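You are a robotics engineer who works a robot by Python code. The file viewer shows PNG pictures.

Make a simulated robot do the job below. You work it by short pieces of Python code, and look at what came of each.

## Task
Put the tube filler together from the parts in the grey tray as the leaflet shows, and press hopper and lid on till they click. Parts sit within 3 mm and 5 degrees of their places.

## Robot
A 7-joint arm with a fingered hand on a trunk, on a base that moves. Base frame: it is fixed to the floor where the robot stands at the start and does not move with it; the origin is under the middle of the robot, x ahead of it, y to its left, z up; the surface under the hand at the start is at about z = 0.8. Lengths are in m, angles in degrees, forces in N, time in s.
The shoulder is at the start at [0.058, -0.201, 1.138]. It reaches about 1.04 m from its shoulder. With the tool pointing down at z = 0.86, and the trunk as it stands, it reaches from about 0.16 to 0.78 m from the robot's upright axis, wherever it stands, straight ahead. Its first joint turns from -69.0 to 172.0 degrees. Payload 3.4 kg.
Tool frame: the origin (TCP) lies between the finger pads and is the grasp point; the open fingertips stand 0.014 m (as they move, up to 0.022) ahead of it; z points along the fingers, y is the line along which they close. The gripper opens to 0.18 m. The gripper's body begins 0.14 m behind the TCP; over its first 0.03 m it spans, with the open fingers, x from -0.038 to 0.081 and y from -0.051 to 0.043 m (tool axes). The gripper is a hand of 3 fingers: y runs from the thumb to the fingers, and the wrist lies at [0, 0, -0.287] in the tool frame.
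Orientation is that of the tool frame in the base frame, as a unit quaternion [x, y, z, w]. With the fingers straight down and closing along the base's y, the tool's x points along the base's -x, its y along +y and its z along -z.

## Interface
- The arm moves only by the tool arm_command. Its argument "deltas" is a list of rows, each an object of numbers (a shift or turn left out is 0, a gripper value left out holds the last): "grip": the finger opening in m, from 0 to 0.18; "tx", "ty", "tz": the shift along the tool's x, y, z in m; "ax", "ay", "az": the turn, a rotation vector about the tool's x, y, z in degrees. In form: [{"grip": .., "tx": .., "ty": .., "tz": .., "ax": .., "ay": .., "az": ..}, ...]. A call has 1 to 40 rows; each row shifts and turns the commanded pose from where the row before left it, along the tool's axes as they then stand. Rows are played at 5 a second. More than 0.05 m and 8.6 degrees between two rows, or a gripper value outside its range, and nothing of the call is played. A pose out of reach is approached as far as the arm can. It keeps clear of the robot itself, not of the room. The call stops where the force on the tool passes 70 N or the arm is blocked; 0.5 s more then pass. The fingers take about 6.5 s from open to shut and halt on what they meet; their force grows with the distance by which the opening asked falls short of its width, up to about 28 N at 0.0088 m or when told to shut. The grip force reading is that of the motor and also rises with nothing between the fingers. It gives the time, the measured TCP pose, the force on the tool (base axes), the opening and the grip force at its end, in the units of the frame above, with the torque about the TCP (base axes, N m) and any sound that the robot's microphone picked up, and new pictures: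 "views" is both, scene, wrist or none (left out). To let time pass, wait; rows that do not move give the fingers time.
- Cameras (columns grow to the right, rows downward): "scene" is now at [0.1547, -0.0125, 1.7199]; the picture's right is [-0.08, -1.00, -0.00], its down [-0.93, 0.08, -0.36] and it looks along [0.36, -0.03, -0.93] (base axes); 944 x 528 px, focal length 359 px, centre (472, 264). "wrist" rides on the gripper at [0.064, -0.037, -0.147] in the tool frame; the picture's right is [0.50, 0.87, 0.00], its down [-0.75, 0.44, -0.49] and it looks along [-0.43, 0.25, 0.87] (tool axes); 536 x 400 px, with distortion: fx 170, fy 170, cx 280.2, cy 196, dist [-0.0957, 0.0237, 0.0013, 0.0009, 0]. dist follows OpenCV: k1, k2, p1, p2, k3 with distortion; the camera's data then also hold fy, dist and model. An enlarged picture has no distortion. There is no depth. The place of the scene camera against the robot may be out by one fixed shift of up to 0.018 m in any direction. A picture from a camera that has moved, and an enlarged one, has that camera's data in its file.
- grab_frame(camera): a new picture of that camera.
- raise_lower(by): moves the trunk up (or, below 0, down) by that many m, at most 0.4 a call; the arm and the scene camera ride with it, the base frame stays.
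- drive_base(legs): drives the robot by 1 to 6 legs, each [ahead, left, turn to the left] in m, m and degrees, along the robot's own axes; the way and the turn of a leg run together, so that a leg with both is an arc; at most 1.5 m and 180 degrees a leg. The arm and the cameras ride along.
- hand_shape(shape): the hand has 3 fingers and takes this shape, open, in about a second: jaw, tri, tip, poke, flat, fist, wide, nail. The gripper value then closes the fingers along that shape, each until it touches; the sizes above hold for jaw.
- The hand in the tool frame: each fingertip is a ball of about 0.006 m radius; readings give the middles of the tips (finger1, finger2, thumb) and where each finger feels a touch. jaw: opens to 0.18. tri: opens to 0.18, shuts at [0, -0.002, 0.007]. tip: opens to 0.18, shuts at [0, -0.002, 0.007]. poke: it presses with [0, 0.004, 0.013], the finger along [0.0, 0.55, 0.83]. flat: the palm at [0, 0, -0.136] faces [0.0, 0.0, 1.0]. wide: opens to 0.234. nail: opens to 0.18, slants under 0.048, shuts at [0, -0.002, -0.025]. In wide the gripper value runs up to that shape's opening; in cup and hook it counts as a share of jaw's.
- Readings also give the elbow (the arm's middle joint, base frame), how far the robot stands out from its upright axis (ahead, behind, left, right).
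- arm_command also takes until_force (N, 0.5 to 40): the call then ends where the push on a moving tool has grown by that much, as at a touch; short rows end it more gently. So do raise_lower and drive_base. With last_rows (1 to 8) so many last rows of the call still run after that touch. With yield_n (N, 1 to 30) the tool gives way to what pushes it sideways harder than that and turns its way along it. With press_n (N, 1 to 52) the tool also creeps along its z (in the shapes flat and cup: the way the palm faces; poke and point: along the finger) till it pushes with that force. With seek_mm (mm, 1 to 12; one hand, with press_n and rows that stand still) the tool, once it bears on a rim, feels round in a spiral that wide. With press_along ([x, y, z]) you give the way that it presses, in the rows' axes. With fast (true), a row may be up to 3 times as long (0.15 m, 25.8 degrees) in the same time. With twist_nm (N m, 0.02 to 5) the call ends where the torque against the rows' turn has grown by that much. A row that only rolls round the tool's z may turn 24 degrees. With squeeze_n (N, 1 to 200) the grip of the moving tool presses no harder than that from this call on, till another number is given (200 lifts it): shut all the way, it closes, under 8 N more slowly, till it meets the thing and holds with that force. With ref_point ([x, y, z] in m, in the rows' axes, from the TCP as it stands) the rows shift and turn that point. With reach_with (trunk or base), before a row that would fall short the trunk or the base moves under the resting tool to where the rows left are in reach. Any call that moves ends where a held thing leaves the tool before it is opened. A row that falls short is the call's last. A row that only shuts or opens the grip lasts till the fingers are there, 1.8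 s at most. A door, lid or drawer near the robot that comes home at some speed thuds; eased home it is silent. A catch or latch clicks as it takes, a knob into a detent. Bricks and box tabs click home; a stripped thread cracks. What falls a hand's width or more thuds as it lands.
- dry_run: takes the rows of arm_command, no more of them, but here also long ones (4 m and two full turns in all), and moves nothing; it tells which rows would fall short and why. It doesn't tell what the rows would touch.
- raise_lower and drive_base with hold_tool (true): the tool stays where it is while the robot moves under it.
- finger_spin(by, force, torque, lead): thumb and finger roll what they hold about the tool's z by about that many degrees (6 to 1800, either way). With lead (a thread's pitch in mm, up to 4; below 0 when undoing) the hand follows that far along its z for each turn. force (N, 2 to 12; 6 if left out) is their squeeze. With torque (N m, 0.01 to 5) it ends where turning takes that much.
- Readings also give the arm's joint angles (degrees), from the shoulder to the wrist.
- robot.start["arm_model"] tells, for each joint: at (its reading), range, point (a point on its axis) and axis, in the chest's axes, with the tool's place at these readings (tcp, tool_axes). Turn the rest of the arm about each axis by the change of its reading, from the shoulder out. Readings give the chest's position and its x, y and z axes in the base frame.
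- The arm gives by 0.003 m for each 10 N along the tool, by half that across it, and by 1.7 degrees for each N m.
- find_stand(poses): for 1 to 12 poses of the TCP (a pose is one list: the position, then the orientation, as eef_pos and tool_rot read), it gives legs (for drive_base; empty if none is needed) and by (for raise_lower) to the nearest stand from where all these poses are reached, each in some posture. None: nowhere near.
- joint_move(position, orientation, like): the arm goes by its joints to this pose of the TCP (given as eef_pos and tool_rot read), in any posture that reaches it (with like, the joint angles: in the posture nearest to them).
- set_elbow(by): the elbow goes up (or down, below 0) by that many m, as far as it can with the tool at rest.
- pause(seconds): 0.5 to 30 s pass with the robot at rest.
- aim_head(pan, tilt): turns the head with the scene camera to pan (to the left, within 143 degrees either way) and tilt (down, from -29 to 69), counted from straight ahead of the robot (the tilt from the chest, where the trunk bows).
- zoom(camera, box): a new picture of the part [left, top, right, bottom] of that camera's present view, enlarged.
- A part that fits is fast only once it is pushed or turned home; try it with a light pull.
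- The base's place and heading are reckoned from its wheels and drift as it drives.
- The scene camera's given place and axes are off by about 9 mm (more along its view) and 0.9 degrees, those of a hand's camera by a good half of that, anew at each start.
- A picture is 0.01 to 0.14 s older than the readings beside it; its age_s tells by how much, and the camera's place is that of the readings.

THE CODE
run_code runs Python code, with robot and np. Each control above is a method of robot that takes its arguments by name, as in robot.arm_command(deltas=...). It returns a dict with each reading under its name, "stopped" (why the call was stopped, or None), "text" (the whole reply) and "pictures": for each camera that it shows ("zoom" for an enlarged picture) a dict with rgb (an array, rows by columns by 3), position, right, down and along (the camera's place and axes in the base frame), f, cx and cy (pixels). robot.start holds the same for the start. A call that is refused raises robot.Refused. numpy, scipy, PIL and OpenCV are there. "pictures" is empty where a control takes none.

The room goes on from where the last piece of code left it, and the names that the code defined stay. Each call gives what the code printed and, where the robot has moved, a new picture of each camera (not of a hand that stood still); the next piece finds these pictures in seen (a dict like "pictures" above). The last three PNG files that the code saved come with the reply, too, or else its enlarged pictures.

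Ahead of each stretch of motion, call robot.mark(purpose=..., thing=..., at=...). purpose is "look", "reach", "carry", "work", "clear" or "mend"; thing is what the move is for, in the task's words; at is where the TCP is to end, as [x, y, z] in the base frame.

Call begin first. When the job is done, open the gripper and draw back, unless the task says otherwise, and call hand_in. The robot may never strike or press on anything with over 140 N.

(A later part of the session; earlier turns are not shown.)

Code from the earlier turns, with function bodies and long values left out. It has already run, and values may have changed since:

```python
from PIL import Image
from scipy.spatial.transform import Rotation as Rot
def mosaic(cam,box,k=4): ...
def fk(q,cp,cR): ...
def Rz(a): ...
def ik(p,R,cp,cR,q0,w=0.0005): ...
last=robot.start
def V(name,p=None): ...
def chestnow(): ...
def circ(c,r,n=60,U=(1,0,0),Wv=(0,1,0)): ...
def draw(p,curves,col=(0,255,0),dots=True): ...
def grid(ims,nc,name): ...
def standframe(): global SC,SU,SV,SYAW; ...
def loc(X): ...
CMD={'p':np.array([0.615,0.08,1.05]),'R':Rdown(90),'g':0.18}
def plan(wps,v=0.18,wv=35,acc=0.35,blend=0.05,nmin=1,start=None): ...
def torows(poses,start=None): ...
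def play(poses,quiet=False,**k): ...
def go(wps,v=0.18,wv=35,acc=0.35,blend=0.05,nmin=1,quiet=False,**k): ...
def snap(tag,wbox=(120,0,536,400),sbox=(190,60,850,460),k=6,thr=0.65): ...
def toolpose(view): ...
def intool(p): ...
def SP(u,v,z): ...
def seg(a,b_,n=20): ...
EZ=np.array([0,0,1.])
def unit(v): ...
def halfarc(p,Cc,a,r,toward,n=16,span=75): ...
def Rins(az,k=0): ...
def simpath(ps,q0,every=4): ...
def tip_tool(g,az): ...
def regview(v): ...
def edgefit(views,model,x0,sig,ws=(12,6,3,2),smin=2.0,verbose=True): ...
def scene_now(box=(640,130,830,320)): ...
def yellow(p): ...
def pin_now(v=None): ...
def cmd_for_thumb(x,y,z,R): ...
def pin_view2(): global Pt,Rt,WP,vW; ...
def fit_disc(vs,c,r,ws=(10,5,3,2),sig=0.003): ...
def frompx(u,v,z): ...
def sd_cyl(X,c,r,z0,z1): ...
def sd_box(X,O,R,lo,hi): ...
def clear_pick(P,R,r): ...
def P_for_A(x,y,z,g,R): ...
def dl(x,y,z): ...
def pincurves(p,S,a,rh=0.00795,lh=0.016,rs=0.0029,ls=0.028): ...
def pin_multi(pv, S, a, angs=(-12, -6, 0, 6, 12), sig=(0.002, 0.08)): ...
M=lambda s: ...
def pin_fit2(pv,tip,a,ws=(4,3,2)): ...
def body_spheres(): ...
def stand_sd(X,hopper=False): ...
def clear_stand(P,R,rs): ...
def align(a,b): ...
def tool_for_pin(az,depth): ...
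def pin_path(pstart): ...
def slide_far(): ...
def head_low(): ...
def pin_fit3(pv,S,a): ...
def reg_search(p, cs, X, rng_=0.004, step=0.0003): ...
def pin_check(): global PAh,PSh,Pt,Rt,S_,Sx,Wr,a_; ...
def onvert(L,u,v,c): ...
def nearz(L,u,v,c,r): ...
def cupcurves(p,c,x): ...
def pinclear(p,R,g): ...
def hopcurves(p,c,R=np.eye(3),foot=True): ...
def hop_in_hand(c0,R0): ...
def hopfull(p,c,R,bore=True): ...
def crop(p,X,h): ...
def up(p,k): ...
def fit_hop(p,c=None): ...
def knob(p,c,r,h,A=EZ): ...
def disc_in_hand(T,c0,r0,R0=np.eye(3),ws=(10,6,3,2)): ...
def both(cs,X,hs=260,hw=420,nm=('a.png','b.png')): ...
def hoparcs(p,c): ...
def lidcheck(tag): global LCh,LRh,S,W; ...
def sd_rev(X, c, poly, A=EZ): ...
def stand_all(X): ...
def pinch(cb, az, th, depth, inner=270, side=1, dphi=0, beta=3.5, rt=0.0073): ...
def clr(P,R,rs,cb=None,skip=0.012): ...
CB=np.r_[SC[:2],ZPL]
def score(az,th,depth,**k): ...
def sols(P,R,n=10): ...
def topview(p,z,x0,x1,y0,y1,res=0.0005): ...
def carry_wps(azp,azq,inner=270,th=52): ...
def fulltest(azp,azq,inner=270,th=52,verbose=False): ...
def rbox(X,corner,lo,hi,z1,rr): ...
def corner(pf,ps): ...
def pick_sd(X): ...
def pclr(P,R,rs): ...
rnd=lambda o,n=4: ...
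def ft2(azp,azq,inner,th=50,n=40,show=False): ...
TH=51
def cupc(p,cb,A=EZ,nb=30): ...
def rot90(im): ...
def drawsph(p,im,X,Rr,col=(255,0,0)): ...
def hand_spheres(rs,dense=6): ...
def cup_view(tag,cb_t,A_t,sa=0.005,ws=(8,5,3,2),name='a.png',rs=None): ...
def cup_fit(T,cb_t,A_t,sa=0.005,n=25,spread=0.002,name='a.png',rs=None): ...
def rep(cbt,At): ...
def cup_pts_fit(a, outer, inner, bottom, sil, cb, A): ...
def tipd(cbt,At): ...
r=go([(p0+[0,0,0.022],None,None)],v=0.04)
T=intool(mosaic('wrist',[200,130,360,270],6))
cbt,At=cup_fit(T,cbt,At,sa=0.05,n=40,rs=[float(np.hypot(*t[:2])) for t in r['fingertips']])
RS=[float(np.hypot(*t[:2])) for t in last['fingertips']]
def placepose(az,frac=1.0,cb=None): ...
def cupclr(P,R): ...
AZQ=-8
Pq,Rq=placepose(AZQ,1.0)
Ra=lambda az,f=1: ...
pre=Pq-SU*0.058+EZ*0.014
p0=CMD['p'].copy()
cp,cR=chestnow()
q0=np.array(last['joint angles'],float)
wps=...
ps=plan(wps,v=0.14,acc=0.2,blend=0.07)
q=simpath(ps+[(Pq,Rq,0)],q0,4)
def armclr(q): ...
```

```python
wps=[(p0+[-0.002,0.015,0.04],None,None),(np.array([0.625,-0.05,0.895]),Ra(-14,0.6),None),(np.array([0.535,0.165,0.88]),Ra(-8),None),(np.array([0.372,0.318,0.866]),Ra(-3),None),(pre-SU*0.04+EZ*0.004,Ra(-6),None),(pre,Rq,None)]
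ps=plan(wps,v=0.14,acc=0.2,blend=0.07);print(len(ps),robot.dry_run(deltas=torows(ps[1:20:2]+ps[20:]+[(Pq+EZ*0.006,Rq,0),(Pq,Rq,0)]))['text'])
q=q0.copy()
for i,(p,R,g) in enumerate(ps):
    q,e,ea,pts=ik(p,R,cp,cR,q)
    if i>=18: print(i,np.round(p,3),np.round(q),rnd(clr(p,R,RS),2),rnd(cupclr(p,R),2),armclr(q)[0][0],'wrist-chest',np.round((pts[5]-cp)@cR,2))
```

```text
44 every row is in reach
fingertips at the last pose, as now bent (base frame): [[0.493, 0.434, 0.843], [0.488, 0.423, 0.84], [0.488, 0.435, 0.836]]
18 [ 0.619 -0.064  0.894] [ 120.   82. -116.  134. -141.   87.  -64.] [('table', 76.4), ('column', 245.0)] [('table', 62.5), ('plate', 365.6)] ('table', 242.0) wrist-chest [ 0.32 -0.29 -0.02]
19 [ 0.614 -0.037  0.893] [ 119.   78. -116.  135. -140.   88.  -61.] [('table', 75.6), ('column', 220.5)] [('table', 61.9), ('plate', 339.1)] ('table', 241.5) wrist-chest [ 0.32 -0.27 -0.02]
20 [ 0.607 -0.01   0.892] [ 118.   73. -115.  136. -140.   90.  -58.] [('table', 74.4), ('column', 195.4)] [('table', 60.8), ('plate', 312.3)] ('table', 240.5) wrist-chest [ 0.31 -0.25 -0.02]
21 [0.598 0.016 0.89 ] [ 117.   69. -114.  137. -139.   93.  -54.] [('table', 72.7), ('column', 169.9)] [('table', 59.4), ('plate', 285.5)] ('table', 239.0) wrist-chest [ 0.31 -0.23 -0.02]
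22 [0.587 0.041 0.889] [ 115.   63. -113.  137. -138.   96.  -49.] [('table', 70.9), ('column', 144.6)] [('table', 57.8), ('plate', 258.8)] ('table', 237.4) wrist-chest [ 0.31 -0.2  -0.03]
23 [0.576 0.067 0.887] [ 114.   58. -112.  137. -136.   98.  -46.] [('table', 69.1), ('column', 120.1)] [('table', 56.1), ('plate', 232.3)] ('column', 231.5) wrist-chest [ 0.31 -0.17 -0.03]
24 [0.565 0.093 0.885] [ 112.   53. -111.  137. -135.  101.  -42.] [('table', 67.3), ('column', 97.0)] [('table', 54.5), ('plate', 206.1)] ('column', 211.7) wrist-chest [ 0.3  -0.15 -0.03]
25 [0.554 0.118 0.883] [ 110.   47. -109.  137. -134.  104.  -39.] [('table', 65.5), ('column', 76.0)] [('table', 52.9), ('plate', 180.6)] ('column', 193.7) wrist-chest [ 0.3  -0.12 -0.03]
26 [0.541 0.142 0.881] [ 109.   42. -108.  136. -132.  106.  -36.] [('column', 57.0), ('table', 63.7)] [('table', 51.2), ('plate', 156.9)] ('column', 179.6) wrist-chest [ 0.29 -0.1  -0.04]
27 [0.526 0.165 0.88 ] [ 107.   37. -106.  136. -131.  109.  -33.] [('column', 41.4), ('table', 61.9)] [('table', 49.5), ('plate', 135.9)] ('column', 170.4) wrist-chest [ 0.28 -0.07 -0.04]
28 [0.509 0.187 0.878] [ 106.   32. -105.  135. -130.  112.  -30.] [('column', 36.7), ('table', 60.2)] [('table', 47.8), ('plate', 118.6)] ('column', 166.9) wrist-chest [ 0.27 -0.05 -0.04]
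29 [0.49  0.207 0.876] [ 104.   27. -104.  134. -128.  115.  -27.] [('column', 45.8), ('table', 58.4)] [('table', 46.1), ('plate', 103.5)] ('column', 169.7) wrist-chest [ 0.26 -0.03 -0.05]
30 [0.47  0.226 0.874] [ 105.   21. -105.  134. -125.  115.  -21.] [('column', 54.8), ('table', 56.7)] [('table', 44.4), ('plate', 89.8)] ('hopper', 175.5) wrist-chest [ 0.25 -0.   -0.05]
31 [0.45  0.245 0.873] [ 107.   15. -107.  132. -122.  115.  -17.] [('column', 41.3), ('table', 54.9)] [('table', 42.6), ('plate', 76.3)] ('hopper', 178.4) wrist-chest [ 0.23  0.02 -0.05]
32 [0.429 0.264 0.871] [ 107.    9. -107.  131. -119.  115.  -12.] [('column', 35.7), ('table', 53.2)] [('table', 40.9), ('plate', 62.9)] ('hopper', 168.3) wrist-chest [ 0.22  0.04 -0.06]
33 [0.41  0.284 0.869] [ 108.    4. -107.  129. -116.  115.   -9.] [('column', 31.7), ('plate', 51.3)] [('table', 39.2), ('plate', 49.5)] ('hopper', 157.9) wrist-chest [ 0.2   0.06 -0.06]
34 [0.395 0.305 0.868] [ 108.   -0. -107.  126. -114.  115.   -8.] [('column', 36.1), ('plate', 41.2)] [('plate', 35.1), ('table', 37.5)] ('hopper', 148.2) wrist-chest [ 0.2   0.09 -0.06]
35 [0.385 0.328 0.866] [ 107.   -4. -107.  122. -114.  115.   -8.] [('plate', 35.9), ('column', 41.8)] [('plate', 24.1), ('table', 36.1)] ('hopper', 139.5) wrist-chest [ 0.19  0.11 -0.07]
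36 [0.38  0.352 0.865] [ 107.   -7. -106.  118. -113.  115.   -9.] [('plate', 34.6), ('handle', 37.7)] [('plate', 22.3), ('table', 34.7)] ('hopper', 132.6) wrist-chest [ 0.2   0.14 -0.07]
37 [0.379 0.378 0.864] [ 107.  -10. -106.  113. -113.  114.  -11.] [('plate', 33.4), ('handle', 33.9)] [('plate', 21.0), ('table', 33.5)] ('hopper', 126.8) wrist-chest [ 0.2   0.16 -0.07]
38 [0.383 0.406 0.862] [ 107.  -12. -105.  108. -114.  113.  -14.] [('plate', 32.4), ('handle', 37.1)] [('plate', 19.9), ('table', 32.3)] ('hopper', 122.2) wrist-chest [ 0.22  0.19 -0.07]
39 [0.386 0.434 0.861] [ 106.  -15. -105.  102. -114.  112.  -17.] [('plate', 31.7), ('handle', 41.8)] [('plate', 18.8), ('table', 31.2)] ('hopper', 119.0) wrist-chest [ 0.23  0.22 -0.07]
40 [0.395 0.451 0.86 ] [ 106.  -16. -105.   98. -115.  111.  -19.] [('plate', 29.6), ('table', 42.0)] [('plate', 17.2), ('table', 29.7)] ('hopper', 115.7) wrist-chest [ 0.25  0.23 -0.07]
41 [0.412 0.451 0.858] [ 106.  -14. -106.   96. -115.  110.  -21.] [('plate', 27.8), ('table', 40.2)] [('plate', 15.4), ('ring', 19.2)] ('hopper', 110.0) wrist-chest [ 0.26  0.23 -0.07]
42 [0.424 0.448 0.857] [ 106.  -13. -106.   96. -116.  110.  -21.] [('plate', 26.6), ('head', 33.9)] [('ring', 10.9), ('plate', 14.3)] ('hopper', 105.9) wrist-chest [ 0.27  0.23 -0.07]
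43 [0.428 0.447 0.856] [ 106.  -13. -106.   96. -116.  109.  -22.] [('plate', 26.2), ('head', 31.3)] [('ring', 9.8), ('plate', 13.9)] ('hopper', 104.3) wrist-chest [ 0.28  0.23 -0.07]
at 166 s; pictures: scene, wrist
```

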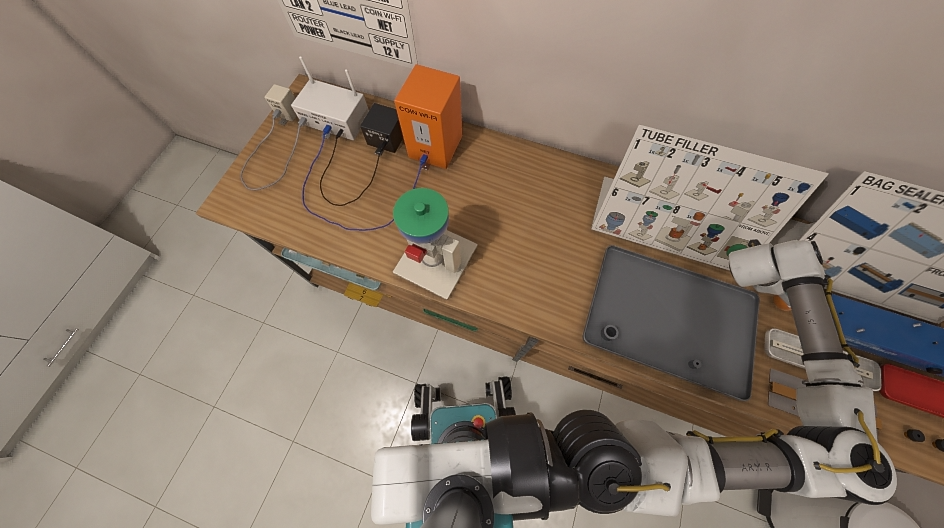

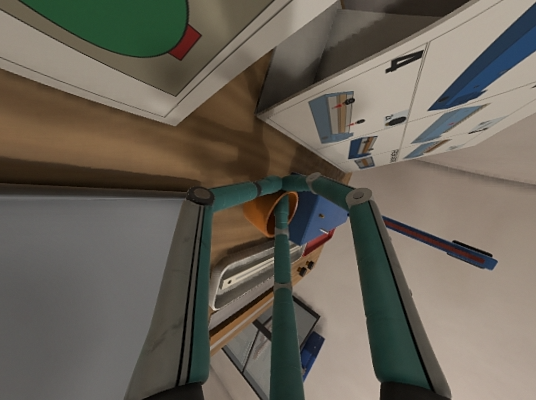

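```python
pre=Pq-SU*0.058+EZ*0.016
wps[-2]=(pre-SU*0.04+EZ*0.004,Ra(-6),None);wps[-1]=(pre,Rq,None)
ps=plan(wps,v=0.16,acc=0.2,blend=0.07);t=robot.dry_run(deltas=torows(ps))['text'];print(len(ps),t)
if t.startswith('every row') and len(ps)<=40:
    robot.mark(purpose='carry',thing='cup',at=list(pre))
    r=play(ps)
    T=intool(mosaic('wrist',[200,130,360,270],6))
    cbt,At=cup_fit(T,cbt,At,sa=0.05,n=40,rs=[float(np.hypot(*t[:2])) for t in r['fingertips']]);rep(cbt,At);tipd(cbt,At)
```

```text
40 every row is in reach
fingertips at the last pose, as now bent (base frame): [[0.437, 0.447, 0.859], [0.432, 0.436, 0.857], [0.432, 0.448, 0.853]]
time: 175.3
eef_pos: [0.4282, 0.4456, 0.8612]
tool_rot: [0.802, 0.422, 0.316, 0.282]
ft_force: [0.0, -0.3, 0.0]
wrist_torque: [0.02, 0.02, 0.01]
finger_gap: 0.0007
finger_force: 5.7
shape: jaw
fingertips: [[0.003, 0.0029, 0.0071], [-0.009, 0.0044, 0.0073], [-0.0005, -0.0046, 0.007]]
touch: [-, [-0.0048, 0.0026, 0.0075], -]
joint angles: [118.3, -17.3, -114.6, 96.1, -103.8, 97.6, -17.0]
elbow: [0.3831, 0.2654, 1.2536]
joints allow a turn about the tool's z of: [190.0, -150.0]
stopped None | cmd [0.4275 0.4468 0.8584] err mm [ 0.7 -1.2  2.8] deg [-0.13 -0.08  0.02] chest [0.0263, 0.212, 1.1392]
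edgefit n [113] med 0.47 inl 0.75 sd [0.13 0.07 0.2  2.64 1.84]
rim centre offset from plan (a,s,z) mm [-4.89 -2.22 -1.76] tilt [-1.51 -5.24]
0 tip depth 6.9 [-1.  -1.2  0.6  2.6  7.3  8.7 17.  28.5 33.1]
1 tip depth 7.8 [-1.  -1.1  2.4  5.8  9.8  9.4 10.1  9.4 10.3]
2 tip depth 12.7 [-2.  -2.6 -1.3  0.5  4.1  5.1 11.2 20.5 25.7]
at 175 s; pictures: scene, wrist, a.png
```

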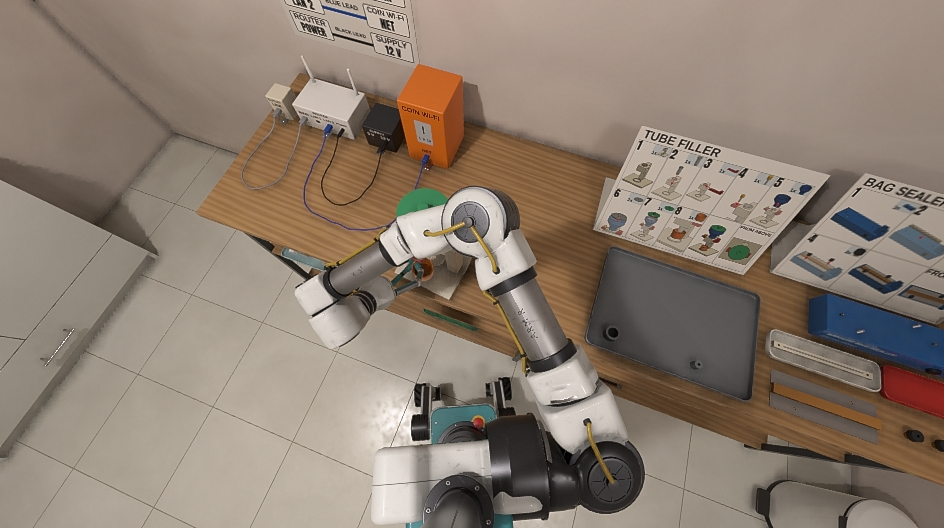

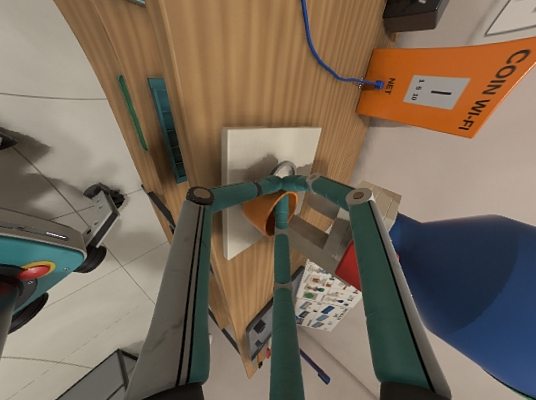

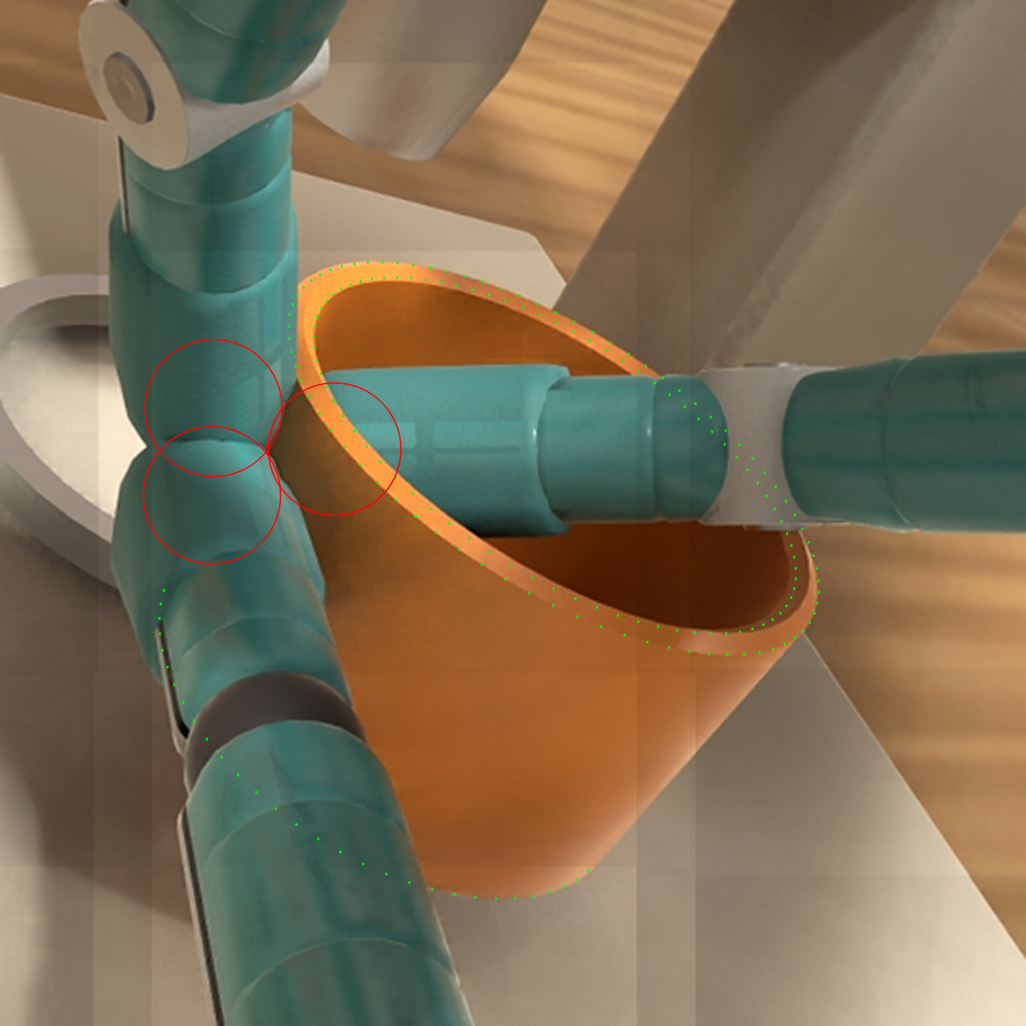

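```python
snap('44',wbox=(190,100,430,290));regview('S44');S=V('S44');W=V('W44')
Pt,Rt=toolpose('W44');print((Pt-CMD['p'])*1000,np.degrees(Rot.from_matrix(Rt@CMD['R'].T).as_rotvec()))
zp=-0.1436
def standc(p):
    pl=[seg(SP(-.09,.075,zp),SP(.09,.075,zp),50),seg(SP(-.09,-.095,zp),SP(-.09,.075,zp),50),seg(SP(.09,-.095,zp),SP(.09,.075,zp),50),seg(SP(-.09,-.095,zp),SP(.09,-.095,zp),50)]
    return pl+[circ(SP(0,0,zp+0.0042),0.0323,80),circ(SP(0,0,zp+0.0042),0.0273,80),circ(SP(0,0,-0.0896),0.0095,30),circ(SP(0,0,-0.075),0.012,30),seg(SP(-.035,.035,-.043),SP(.035,.035,-.043),20),seg(SP(-.035,.035,0),SP(.035,.035,0),20),seg(SP(-.035,.035,0),SP(-.035,.035,-0.043),20),seg(SP(-.018,-.08,0),SP(-.018,-.08,zp),40),seg(SP(.018,-.05,0),SP(.018,-.05,zp),40)]
Image.fromarray(rot90(draw(W,standc(W)))).save('a.png')
a=up(crop(S,Pt,200),2.5);Image.fromarray(draw(a,standc(a)[:6]+cupc(a,Pt+Rt@cbt,Rt@At))).save('b.png')
```

```text
W 27
S 76
reg S44 76 [ 0.01  0.06  0.06 -0.   -0.   -0.  ] 0.05
[ 0.9038 -1.1739  1.8784] [-0.1173 -0.0536 -0.0168]
at 175 s; pictures: a.png, b.png
```

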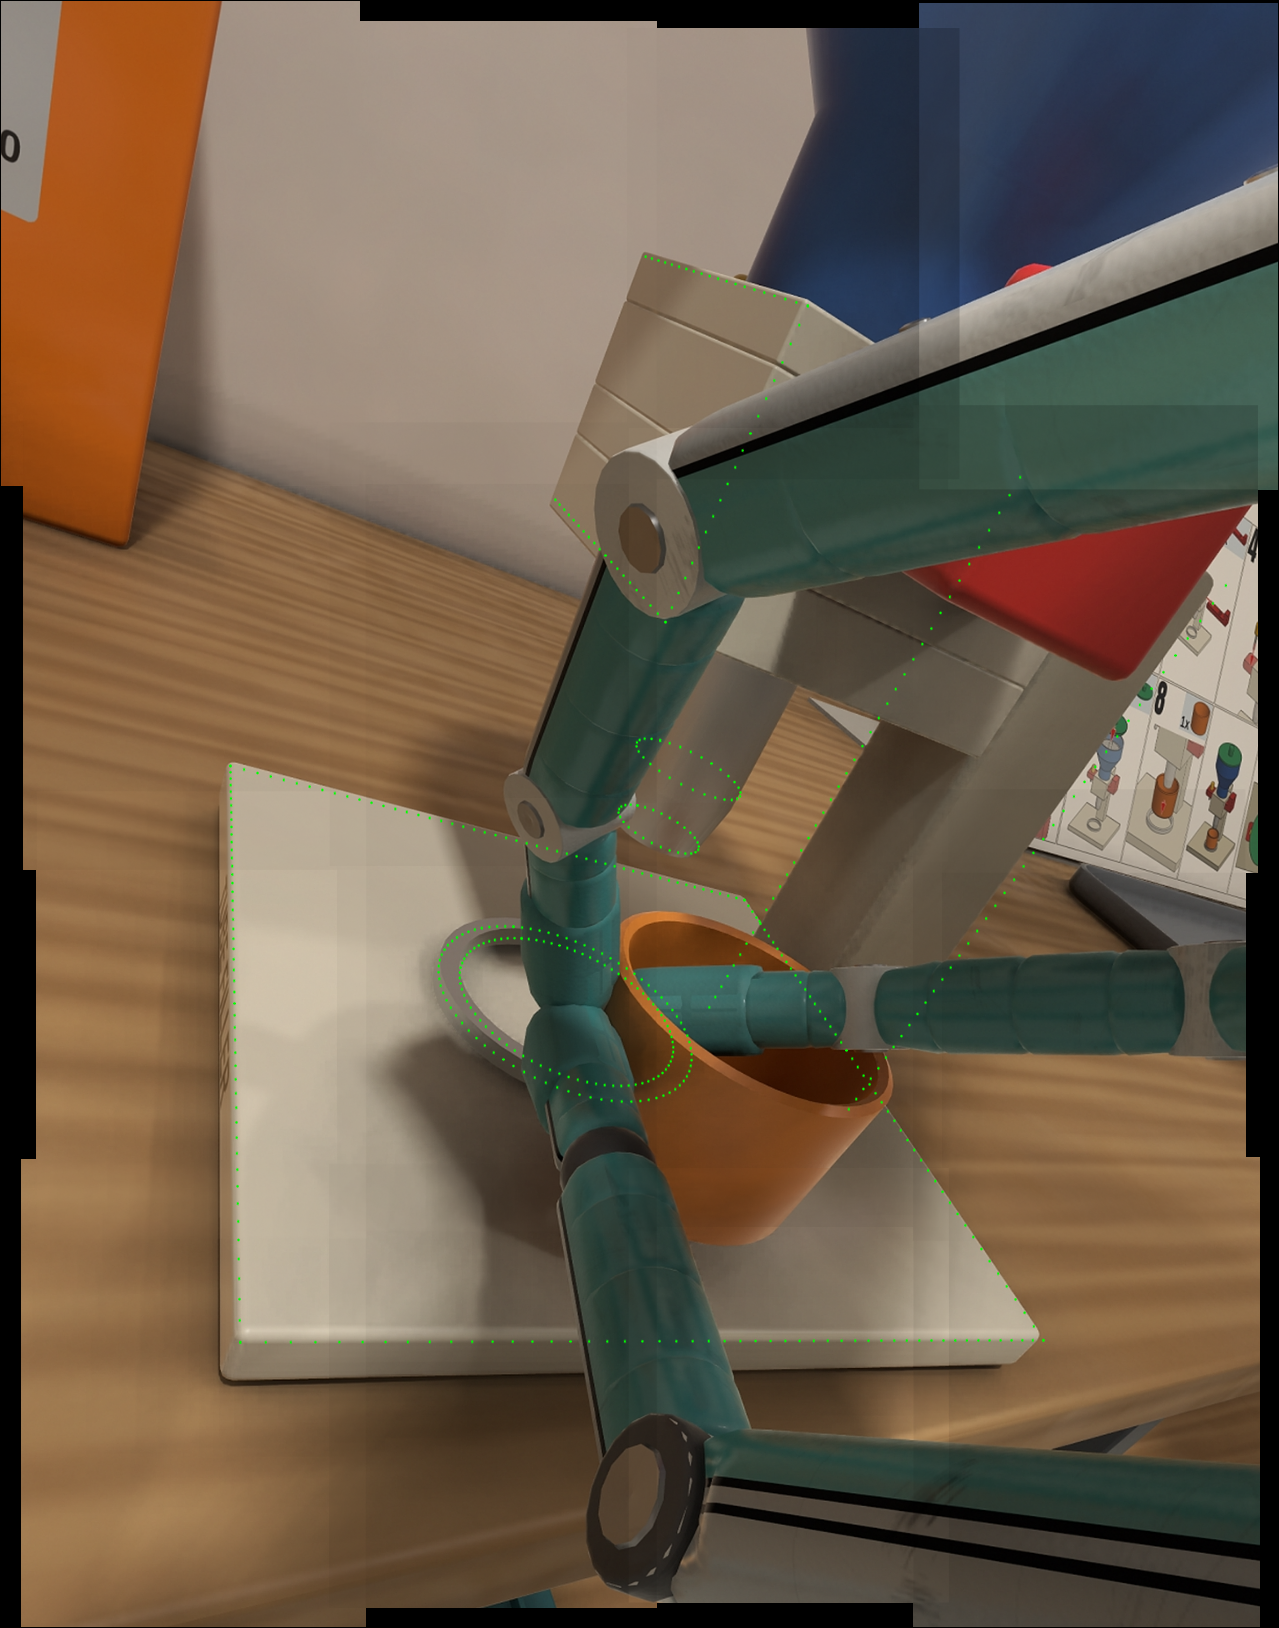

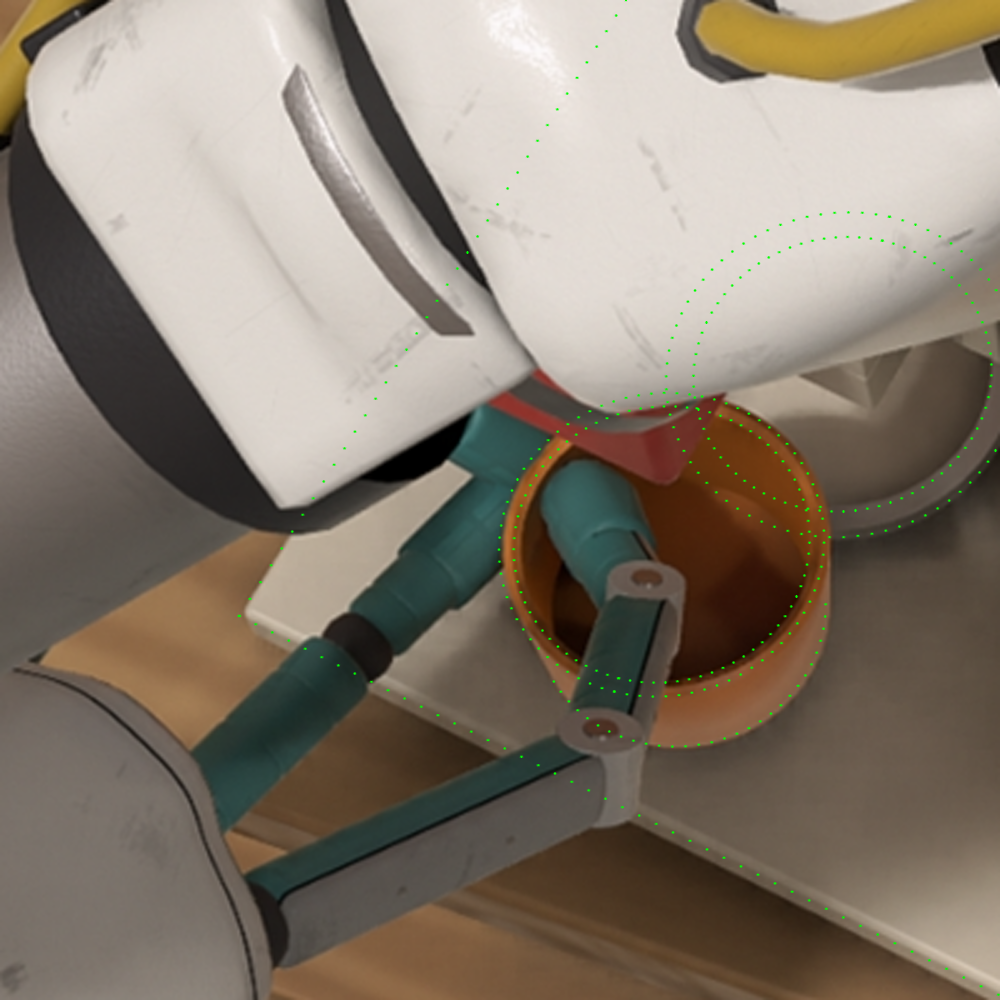

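```python
regview('W44');W=V('W44');Pt,Rt=toolpose('W44');print((Pt-CMD['p'])*1000,np.degrees(Rot.from_matrix(Rt@CMD['R'].T).as_rotvec()))
a=up(crop(W,SP(0,0.015,zp+0.004),125),4)
Image.fromarray(rot90(draw(a,[circ(SP(0,0,zp+0.006),0.0323,80),circ(SP(0,0,zp+0.006),0.0273,80),halfarc(a,SP(0,0,zp),EZ,0.0323,True,30,90),halfarc(a,SP(0,0,zp),EZ,0.0273,False,30,90)]))).save('a.png')
a=up(crop(W,SP(0,0.0,-0.08),125),4)
Image.fromarray(rot90(draw(a,[circ(SP(0,0,-0.0896),0.0095,30),circ(SP(0,0,-0.075),0.012,30)]+standc(a)[:4]))).save('b.png')
S42=V('S42');a=up(crop(S42,SP(-0.01,-0.01,zp+0.004),100),5)
Image.fromarray(draw(a,[circ(SP(0,0,zp+0.006),0.0323,80),circ(SP(0,0,zp+0.006),0.0273,80),halfarc(a,SP(0,0,zp),EZ,0.0323,True,30,90)])).save('c.png')
```

```text
reg W44 27 [-0.08  0.41  1.08 -0.05 -0.02 -0.1 ] 0.14
[ 1.1841 -2.295   1.4704] [-0.1995  0.0226 -0.0113]
at 175 s; pictures: a.png, b.png, c.png
```

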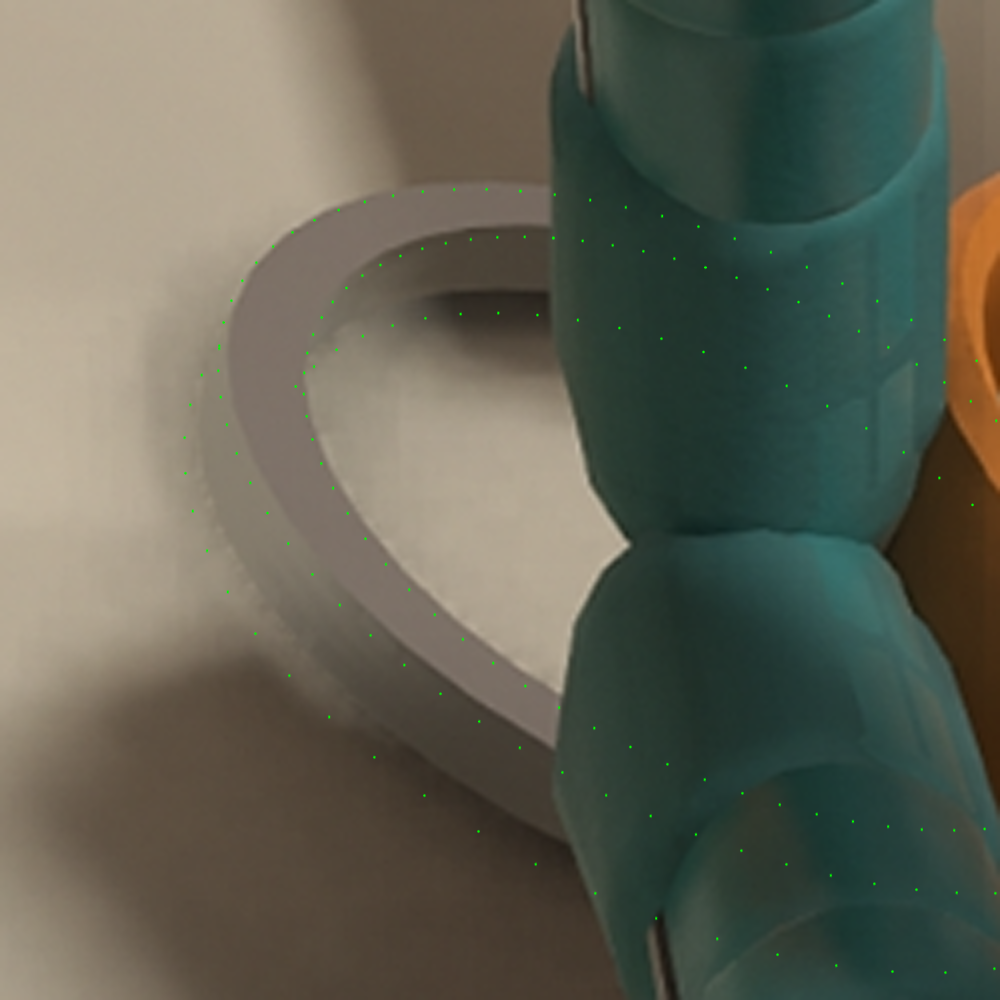

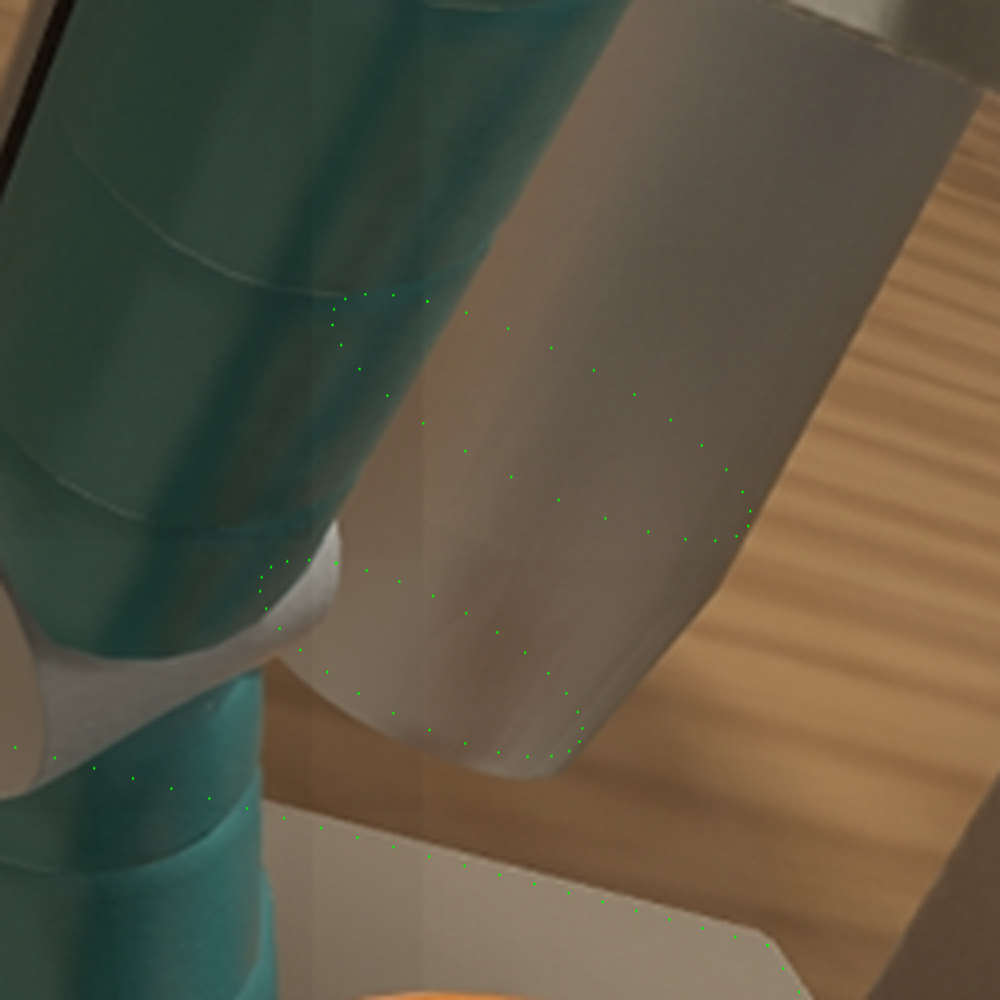

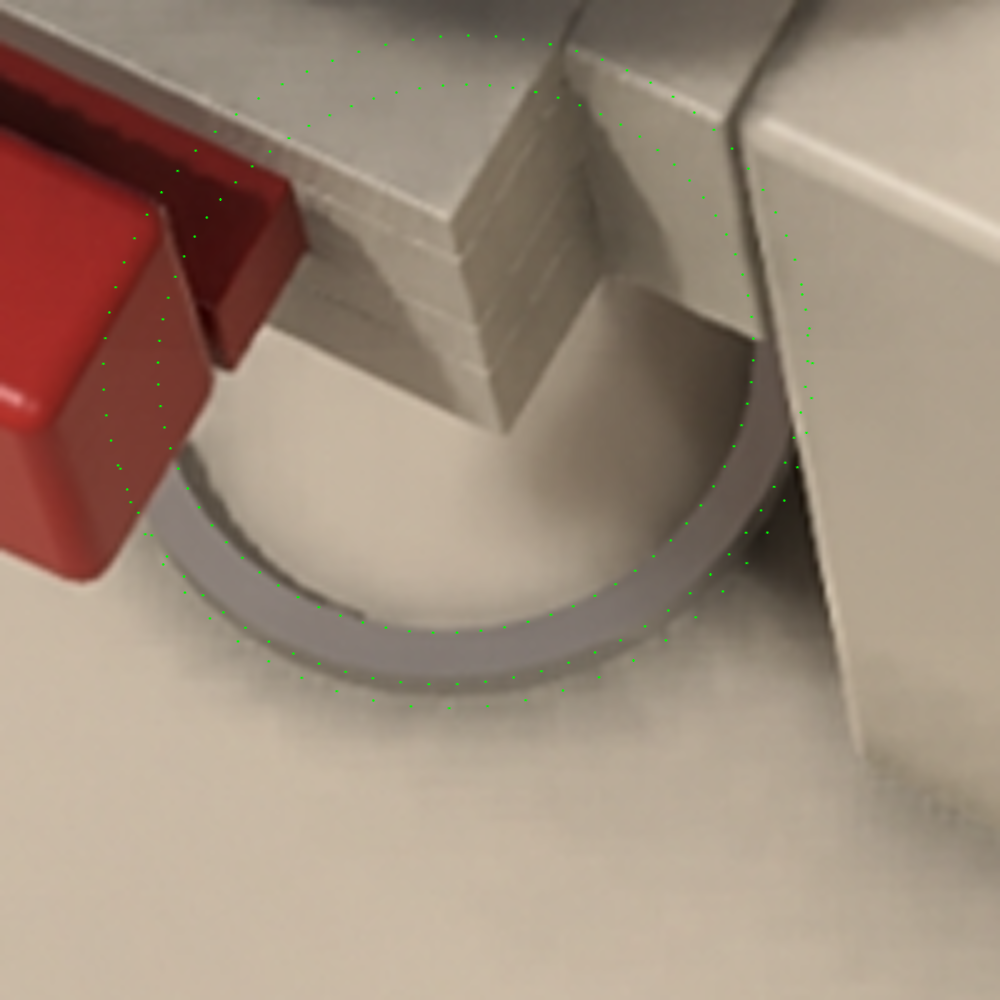

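```python
def arc(c,r,a0,a1,n=40): t=np.radians(np.linspace(a0,a1,n));return c+r*np.c_[np.cos(t),np.sin(t),0*t]
RC=SP(0,0,zp+0.0063)
def ringm(x,k):
    c=RC+x[:3];ri,ro,h=0.0275+x[3],0.0317+x[4],0.005+x[5]
    if k==0: return [arc(c,ri,0,140),arc(c,ro,0,135),arc(c-EZ*h,ri,-8,14,14),arc(c-EZ*h,ro,125,142,10)]
    return [arc(c,ri,125,280),arc(c,ro,130,260)]
x,_=edgefit([W,S42],ringm,[0]*6,[0.002]*3+[0.001]*3,ws=(3,2,2));RCf=RC+x[:3];print(loc(RCf),RCf,27.5+x[3]*1000,31.7+x[4]*1000,5+x[5]*1000);RX=x
a=up(crop(W,SP(0,0.015,zp+0.004),125),4);b=up(crop(S42,SP(-0.01,-0.01,zp+0.004),100),5)
grid([rot90(draw(a,ringm(x,0)))[100:900,100:700],draw(b,ringm(x,1))[200:800,100:900]],2,'a.png')
xn,_=edgefit([W],lambda x,k:[halfarc(W,SP(0,0,-0.0905+x[0]),EZ,0.009+x[1],True,40,85)[8:]],[0,0],[0.002,0.001],ws=(4,3,2));print('nozzle tip z',SC[2]-0.0905+xn[0],9+xn[1]*1000)
# cup from both cameras
T=W;cbw=Pt+Rt@cbt;Aw=Rt@At;print(loc(cbw),cbw,np.degrees(Rz(SYAW).T@Aw)[:2])
def cupm(x,k):
    A=unit(Aw+np.r_[x[3:5],0]);c=cbw+Aw*0.0338+x[:3];U=unit(np.cross(A,[0.01,1,0.02]));Wv=np.cross(A,U);p=(W,S)[k]
    return [circ(c,0.0278+x[5],80,U,Wv),circ(c,0.0253+x[6],80,U,Wv),halfarc(p,c-A*(0.0338+x[7]),A,0.0257+x[8],True,50,70)]
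x,_=edgefit([W,S],cupm,[0]*9,[0.002]*3+[0.03]*2+[0.0005]*4,ws=(4,3,2));print(np.round(x*1000,2))
A=unit(Aw+np.r_[x[3:5],0]);c=cbw+Aw*0.0338+x[:3];cb2=c-A*(0.0338+x[7]);print(loc(cb2),cb2,np.degrees(Rz(SYAW).T@A)[:2])
a=up(crop(W,c,250),2);b=up(crop(S,c,120),4)
grid([rot90(draw(a,cupm(x,0)))[200:950,150:850],draw(b,cupm(x,1))[150:900,150:850]],2,'b.png')
```

```text
edgefit n [89, 67] med 0.1 inl 0.93 sd [0.12 0.09 0.1  0.06 0.06 0.11]
[   0.1   -0.  -136.9] [0.4827 0.4034 0.8187] 27.371442717312874 31.971885295489606 4.981787169754118
edgefit n [31] med 0.2 inl 1.0 sd [0.11 0.17]
nozzle tip z 0.8647097306246924 9.349072519702654
[ -56.6   -1.3 -126.8] [0.4272 0.4154 0.8288] [-0.0064 -1.3971]
edgefit n [131, 152] med 0.19 inl 0.87 sd [0.05 0.06 0.05 1.77 2.05 0.05 0.04 0.17 0.12]
[  0.03   0.33  -0.08   6.37 -11.5    0.2   -0.41  -0.54   0.23]
[ -56.9   -0.7 -126.4] [0.427  0.4161 0.8293] [ 0.5024 -1.9516]
at 175 s; pictures: a.png, b.png
```

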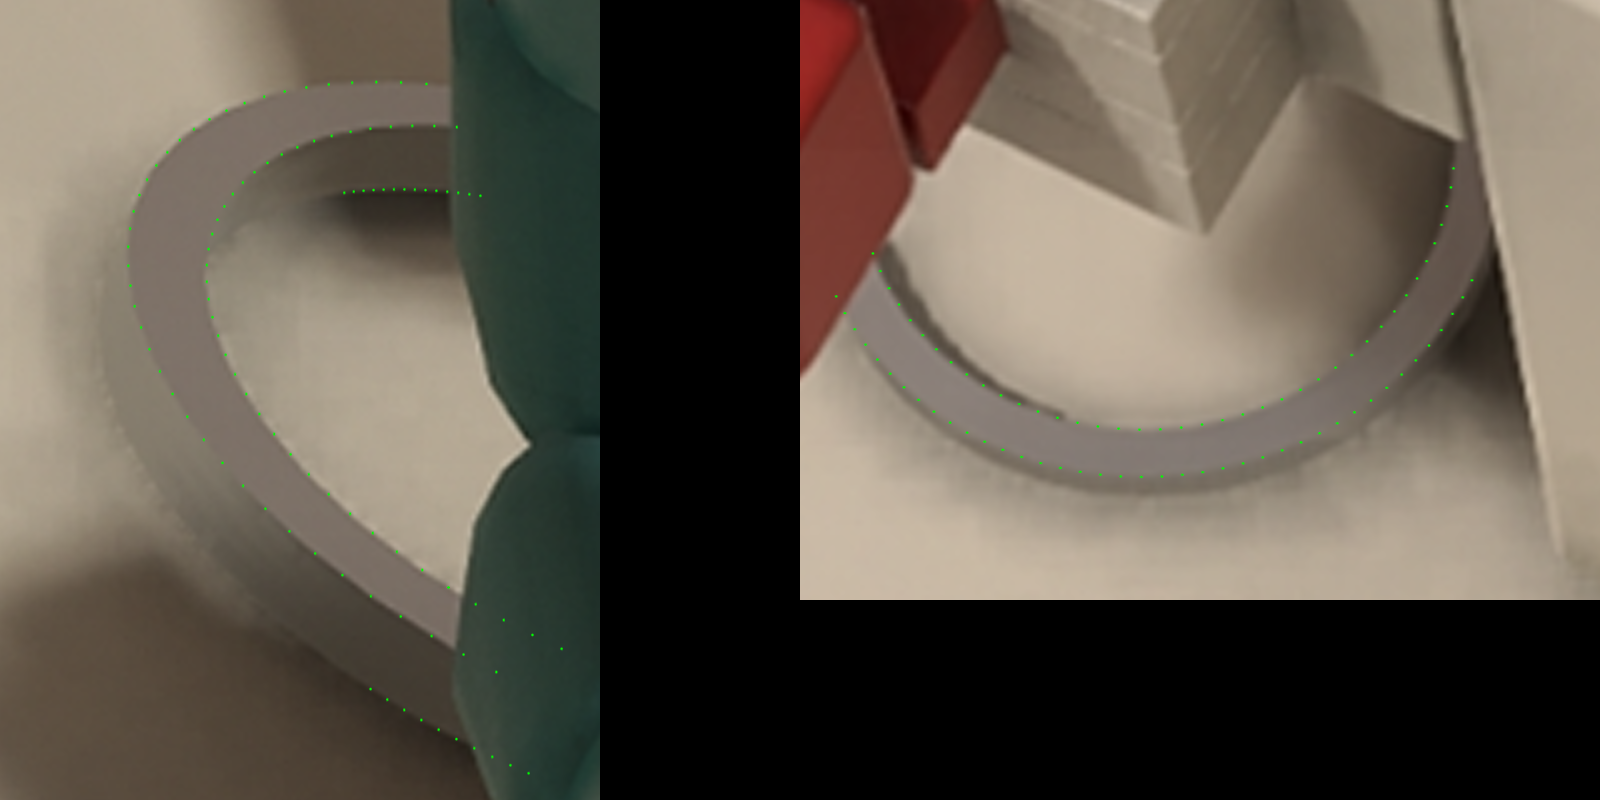

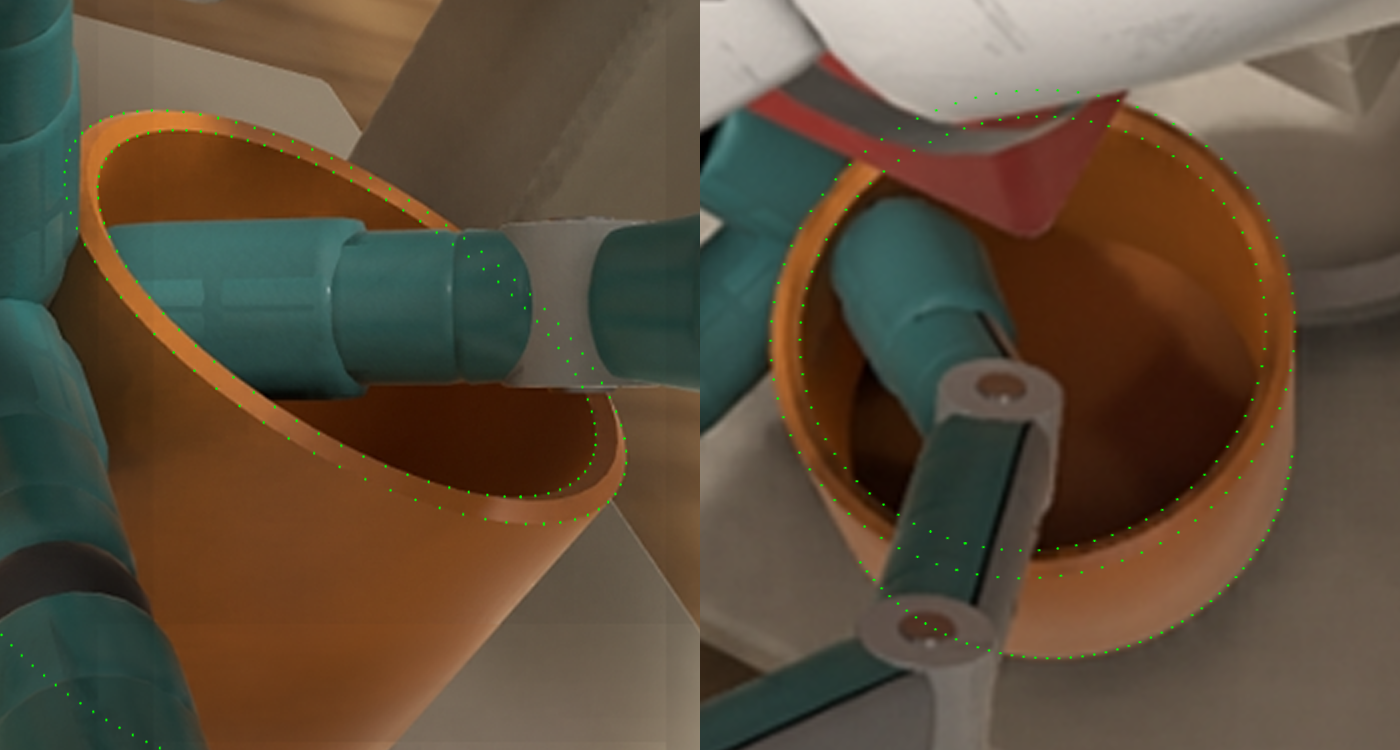

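```python
cbt=Rt.T@(cb2-Pt);At=Rt.T@A;HCUP=0.0333
CUPP=[(0,0),(0.0259,0),(0.028,HCUP),(0.025,HCUP),(0.0232,0.003),(0,0.003)]
ZPL=0.8137;CB=np.r_[RCf[:2],ZPL]
def stand_all(X):
    o=stand_sd(X);del o['collar']
    o['plate']=sd_box(X,SC,Rz(SYAW),[-.09,-.095,-.156],[.09,.075,ZPL-SC[2]])
    o['nozzle']=sd_rev(X,SC,[(0,-0.091),(0.0093,-0.091),(0.0121,-0.079),(0.0121,-0.04),(0,-0.04)])
    o['hopper']=sd_rev(X,SC,[(0,0),(0.027,0),(0.027,0.02),(0.058,0.066),(0.059,0.104),(0,0.104)])
    o['pin']=sd_cyl(X,SP(0.055,0,0),0.007,SC[2]-0.036,SC[2]+0.012)
    o['ring']=sd_rev(X,CB,[(0.0274,-0.003),(0.032,-0.003),(0.032,0.005),(0.0274,0.005)])
    return o
def cupclr(P,R):
    cb=P+R@cbt;A=R@At;U=unit(np.cross(A,[0,1,0]));Wv=np.cross(A,U);X=np.vstack([circ(cb+A*h,rr,90,U,Wv) for h,rr in((0,0.0259),(0.0025,0.02605),(0.005,0.0262),(HCUP,0.028),(HCUP,0.025))])
    return {k:float(v.min())*1000 for k,v in stand_all(X).items()}
RS=[float(np.hypot(*t[:2])) for t in last['fingertips']]
def tpose(az,tb,ts,low,da=0,ds=0):
    # cup tilted back by tb and toward the pinch by ts; its lowest edge at low over the plate; bottom centre offset da, ds along SU, SV
    R=placepose(az)[1];R=Rot.from_rotvec(-SV*np.radians(tb)-SU*np.radians(ts)).as_matrix()@R;A=R@At
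    cb=CB+SU*da+SV*ds+EZ*(low+0.0259*np.hypot(*A[:2]));return cb-R@cbt,R
for tb in(0,3,6,9,12):
  for ts in(-4,-2,0,3):
    o1=clr(*tpose(-8,tb,ts,0.0065,-0.0005),RS);o2=clr(*tpose(-8,tb,ts,0.0,-0.0005),RS)
    cn=min(cupclr(*tpose(-8,tb,ts,0.0065,da))['nozzle'] for da in np.arange(-0.04,0.001,0.004))
    print(tb,ts,'over',rnd(o1,3),'down',rnd(o2,3),'cup-nozzle',round(cn,1))
```

```text
0 -4 over [('nozzle', -4.4), ('handle', 7.1), ('head', 10.1)] down [('nozzle', 0.8), ('ring', 10.4), ('head', 11.6)] cup-nozzle 8.6
0 -2 over [('nozzle', -3.8), ('handle', 7.4), ('head', 11.4)] down [('nozzle', 0.9), ('ring', 8.4), ('handle', 12.8)] cup-nozzle 9.9
0 0 over [('nozzle', -3.5), ('handle', 7.8), ('head', 11.5)] down [('nozzle', 1.3), ('ring', 6.4), ('plate', 11.4)] cup-nozzle 11.1
0 3 over [('nozzle', -4.2), ('handle', 6.5), ('head', 9.9)] down [('nozzle', -0.1), ('ring', 6.1), ('plate', 11.1)] cup-nozzle 9.3
3 -4 over [('nozzle', -2.9), ('head', 10.3), ('handle', 13.3)] down [('nozzle', 2.1), ('ring', 10.7), ('head', 11.9)] cup-nozzle 6.9
3 -2 over [('nozzle', -2.6), ('handle', 13.3), ('head', 13.9)] down [('nozzle', 2.3), ('ring', 9.1), ('plate', 14.1)] cup-nozzle 7.9
3 0 over [('nozzle', -2.4), ('handle', 13.2), ('ring', 14.2)] down [('nozzle', 2.2), ('ring', 7.7), ('plate', 12.7)] cup-nozzle 8.4
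3 3 over [('nozzle', -2.5), ('handle', 12.2), ('ring', 13.1)] down [('nozzle', 1.6), ('ring', 6.6), ('plate', 11.6)] cup-nozzle 7.4
6 -4 over [('nozzle', -2.0), ('head', 10.4), ('ring', 18.1)] down [('nozzle', 3.1), ('ring', 11.6), ('head', 12.0)] cup-nozzle 4.7
6 -2 over [('nozzle', -1.6), ('head', 13.9), ('ring', 16.7)] down [('nozzle', 3.3), ('ring', 10.2), ('plate', 15.2)] cup-nozzle 5.4
6 0 over [('nozzle', -1.3), ('ring', 15.4), ('head', 17.4)] down [('nozzle', 3.2), ('ring', 8.9), ('plate', 13.9)] cup-nozzle 5.7
6 3 over [('nozzle', -0.9), ('ring', 14.1), ('handle', 17.4)] down [('nozzle', 3.0), ('ring', 7.6), ('plate', 12.6)] cup-nozzle 5.1
9 -4 over [('nozzle', -1.0), ('head', 10.6), ('ring', 19.1)] down [('nozzle', 4.0), ('head', 12.3), ('ring', 12.6)] cup-nozzle 2.4
9 -2 over [('nozzle', -0.5), ('head', 14.0), ('ring', 17.8)] down [('nozzle', 4.1), ('ring', 11.3), ('head', 16.0)] cup-nozzle 2.9
9 0 over [('nozzle', -0.1), ('ring', 16.6), ('head', 17.4)] down [('nozzle', 4.2), ('ring', 10.1), ('plate', 15.0)] cup-nozzle 3.1
9 3 over [('nozzle', 0.3), ('ring', 15.2), ('plate', 19.6)] down [('nozzle', 4.3), ('ring', 8.7), ('plate', 13.1)] cup-nozzle 2.7
12 -4 over [('nozzle', -0.6), ('head', 10.8), ('ring', 19.8)] down [('nozzle', 4.8), ('head', 13.3), ('ring', 13.3)] cup-nozzle 0.1
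12 -2 over [('nozzle', -0.1), ('head', 14.2), ('ring', 18.6)] down [('nozzle', 5.0), ('ring', 12.1), ('plate', 13.8)] cup-nozzle 0.5
12 0 over [('nozzle', 0.5), ('ring', 17.4), ('head', 17.6)] down [('nozzle', 5.3), ('ring', 11.0), ('plate', 12.0)] cup-nozzle 0.7
12 3 over [('nozzle', 1.2), ('ring', 16.0), ('plate', 16.1)] down [('nozzle', 5.5), ('ring', 9.6), ('plate', 9.7)] cup-nozzle 0.4
at 175 s; pictures: none, as the robot has not moved
```

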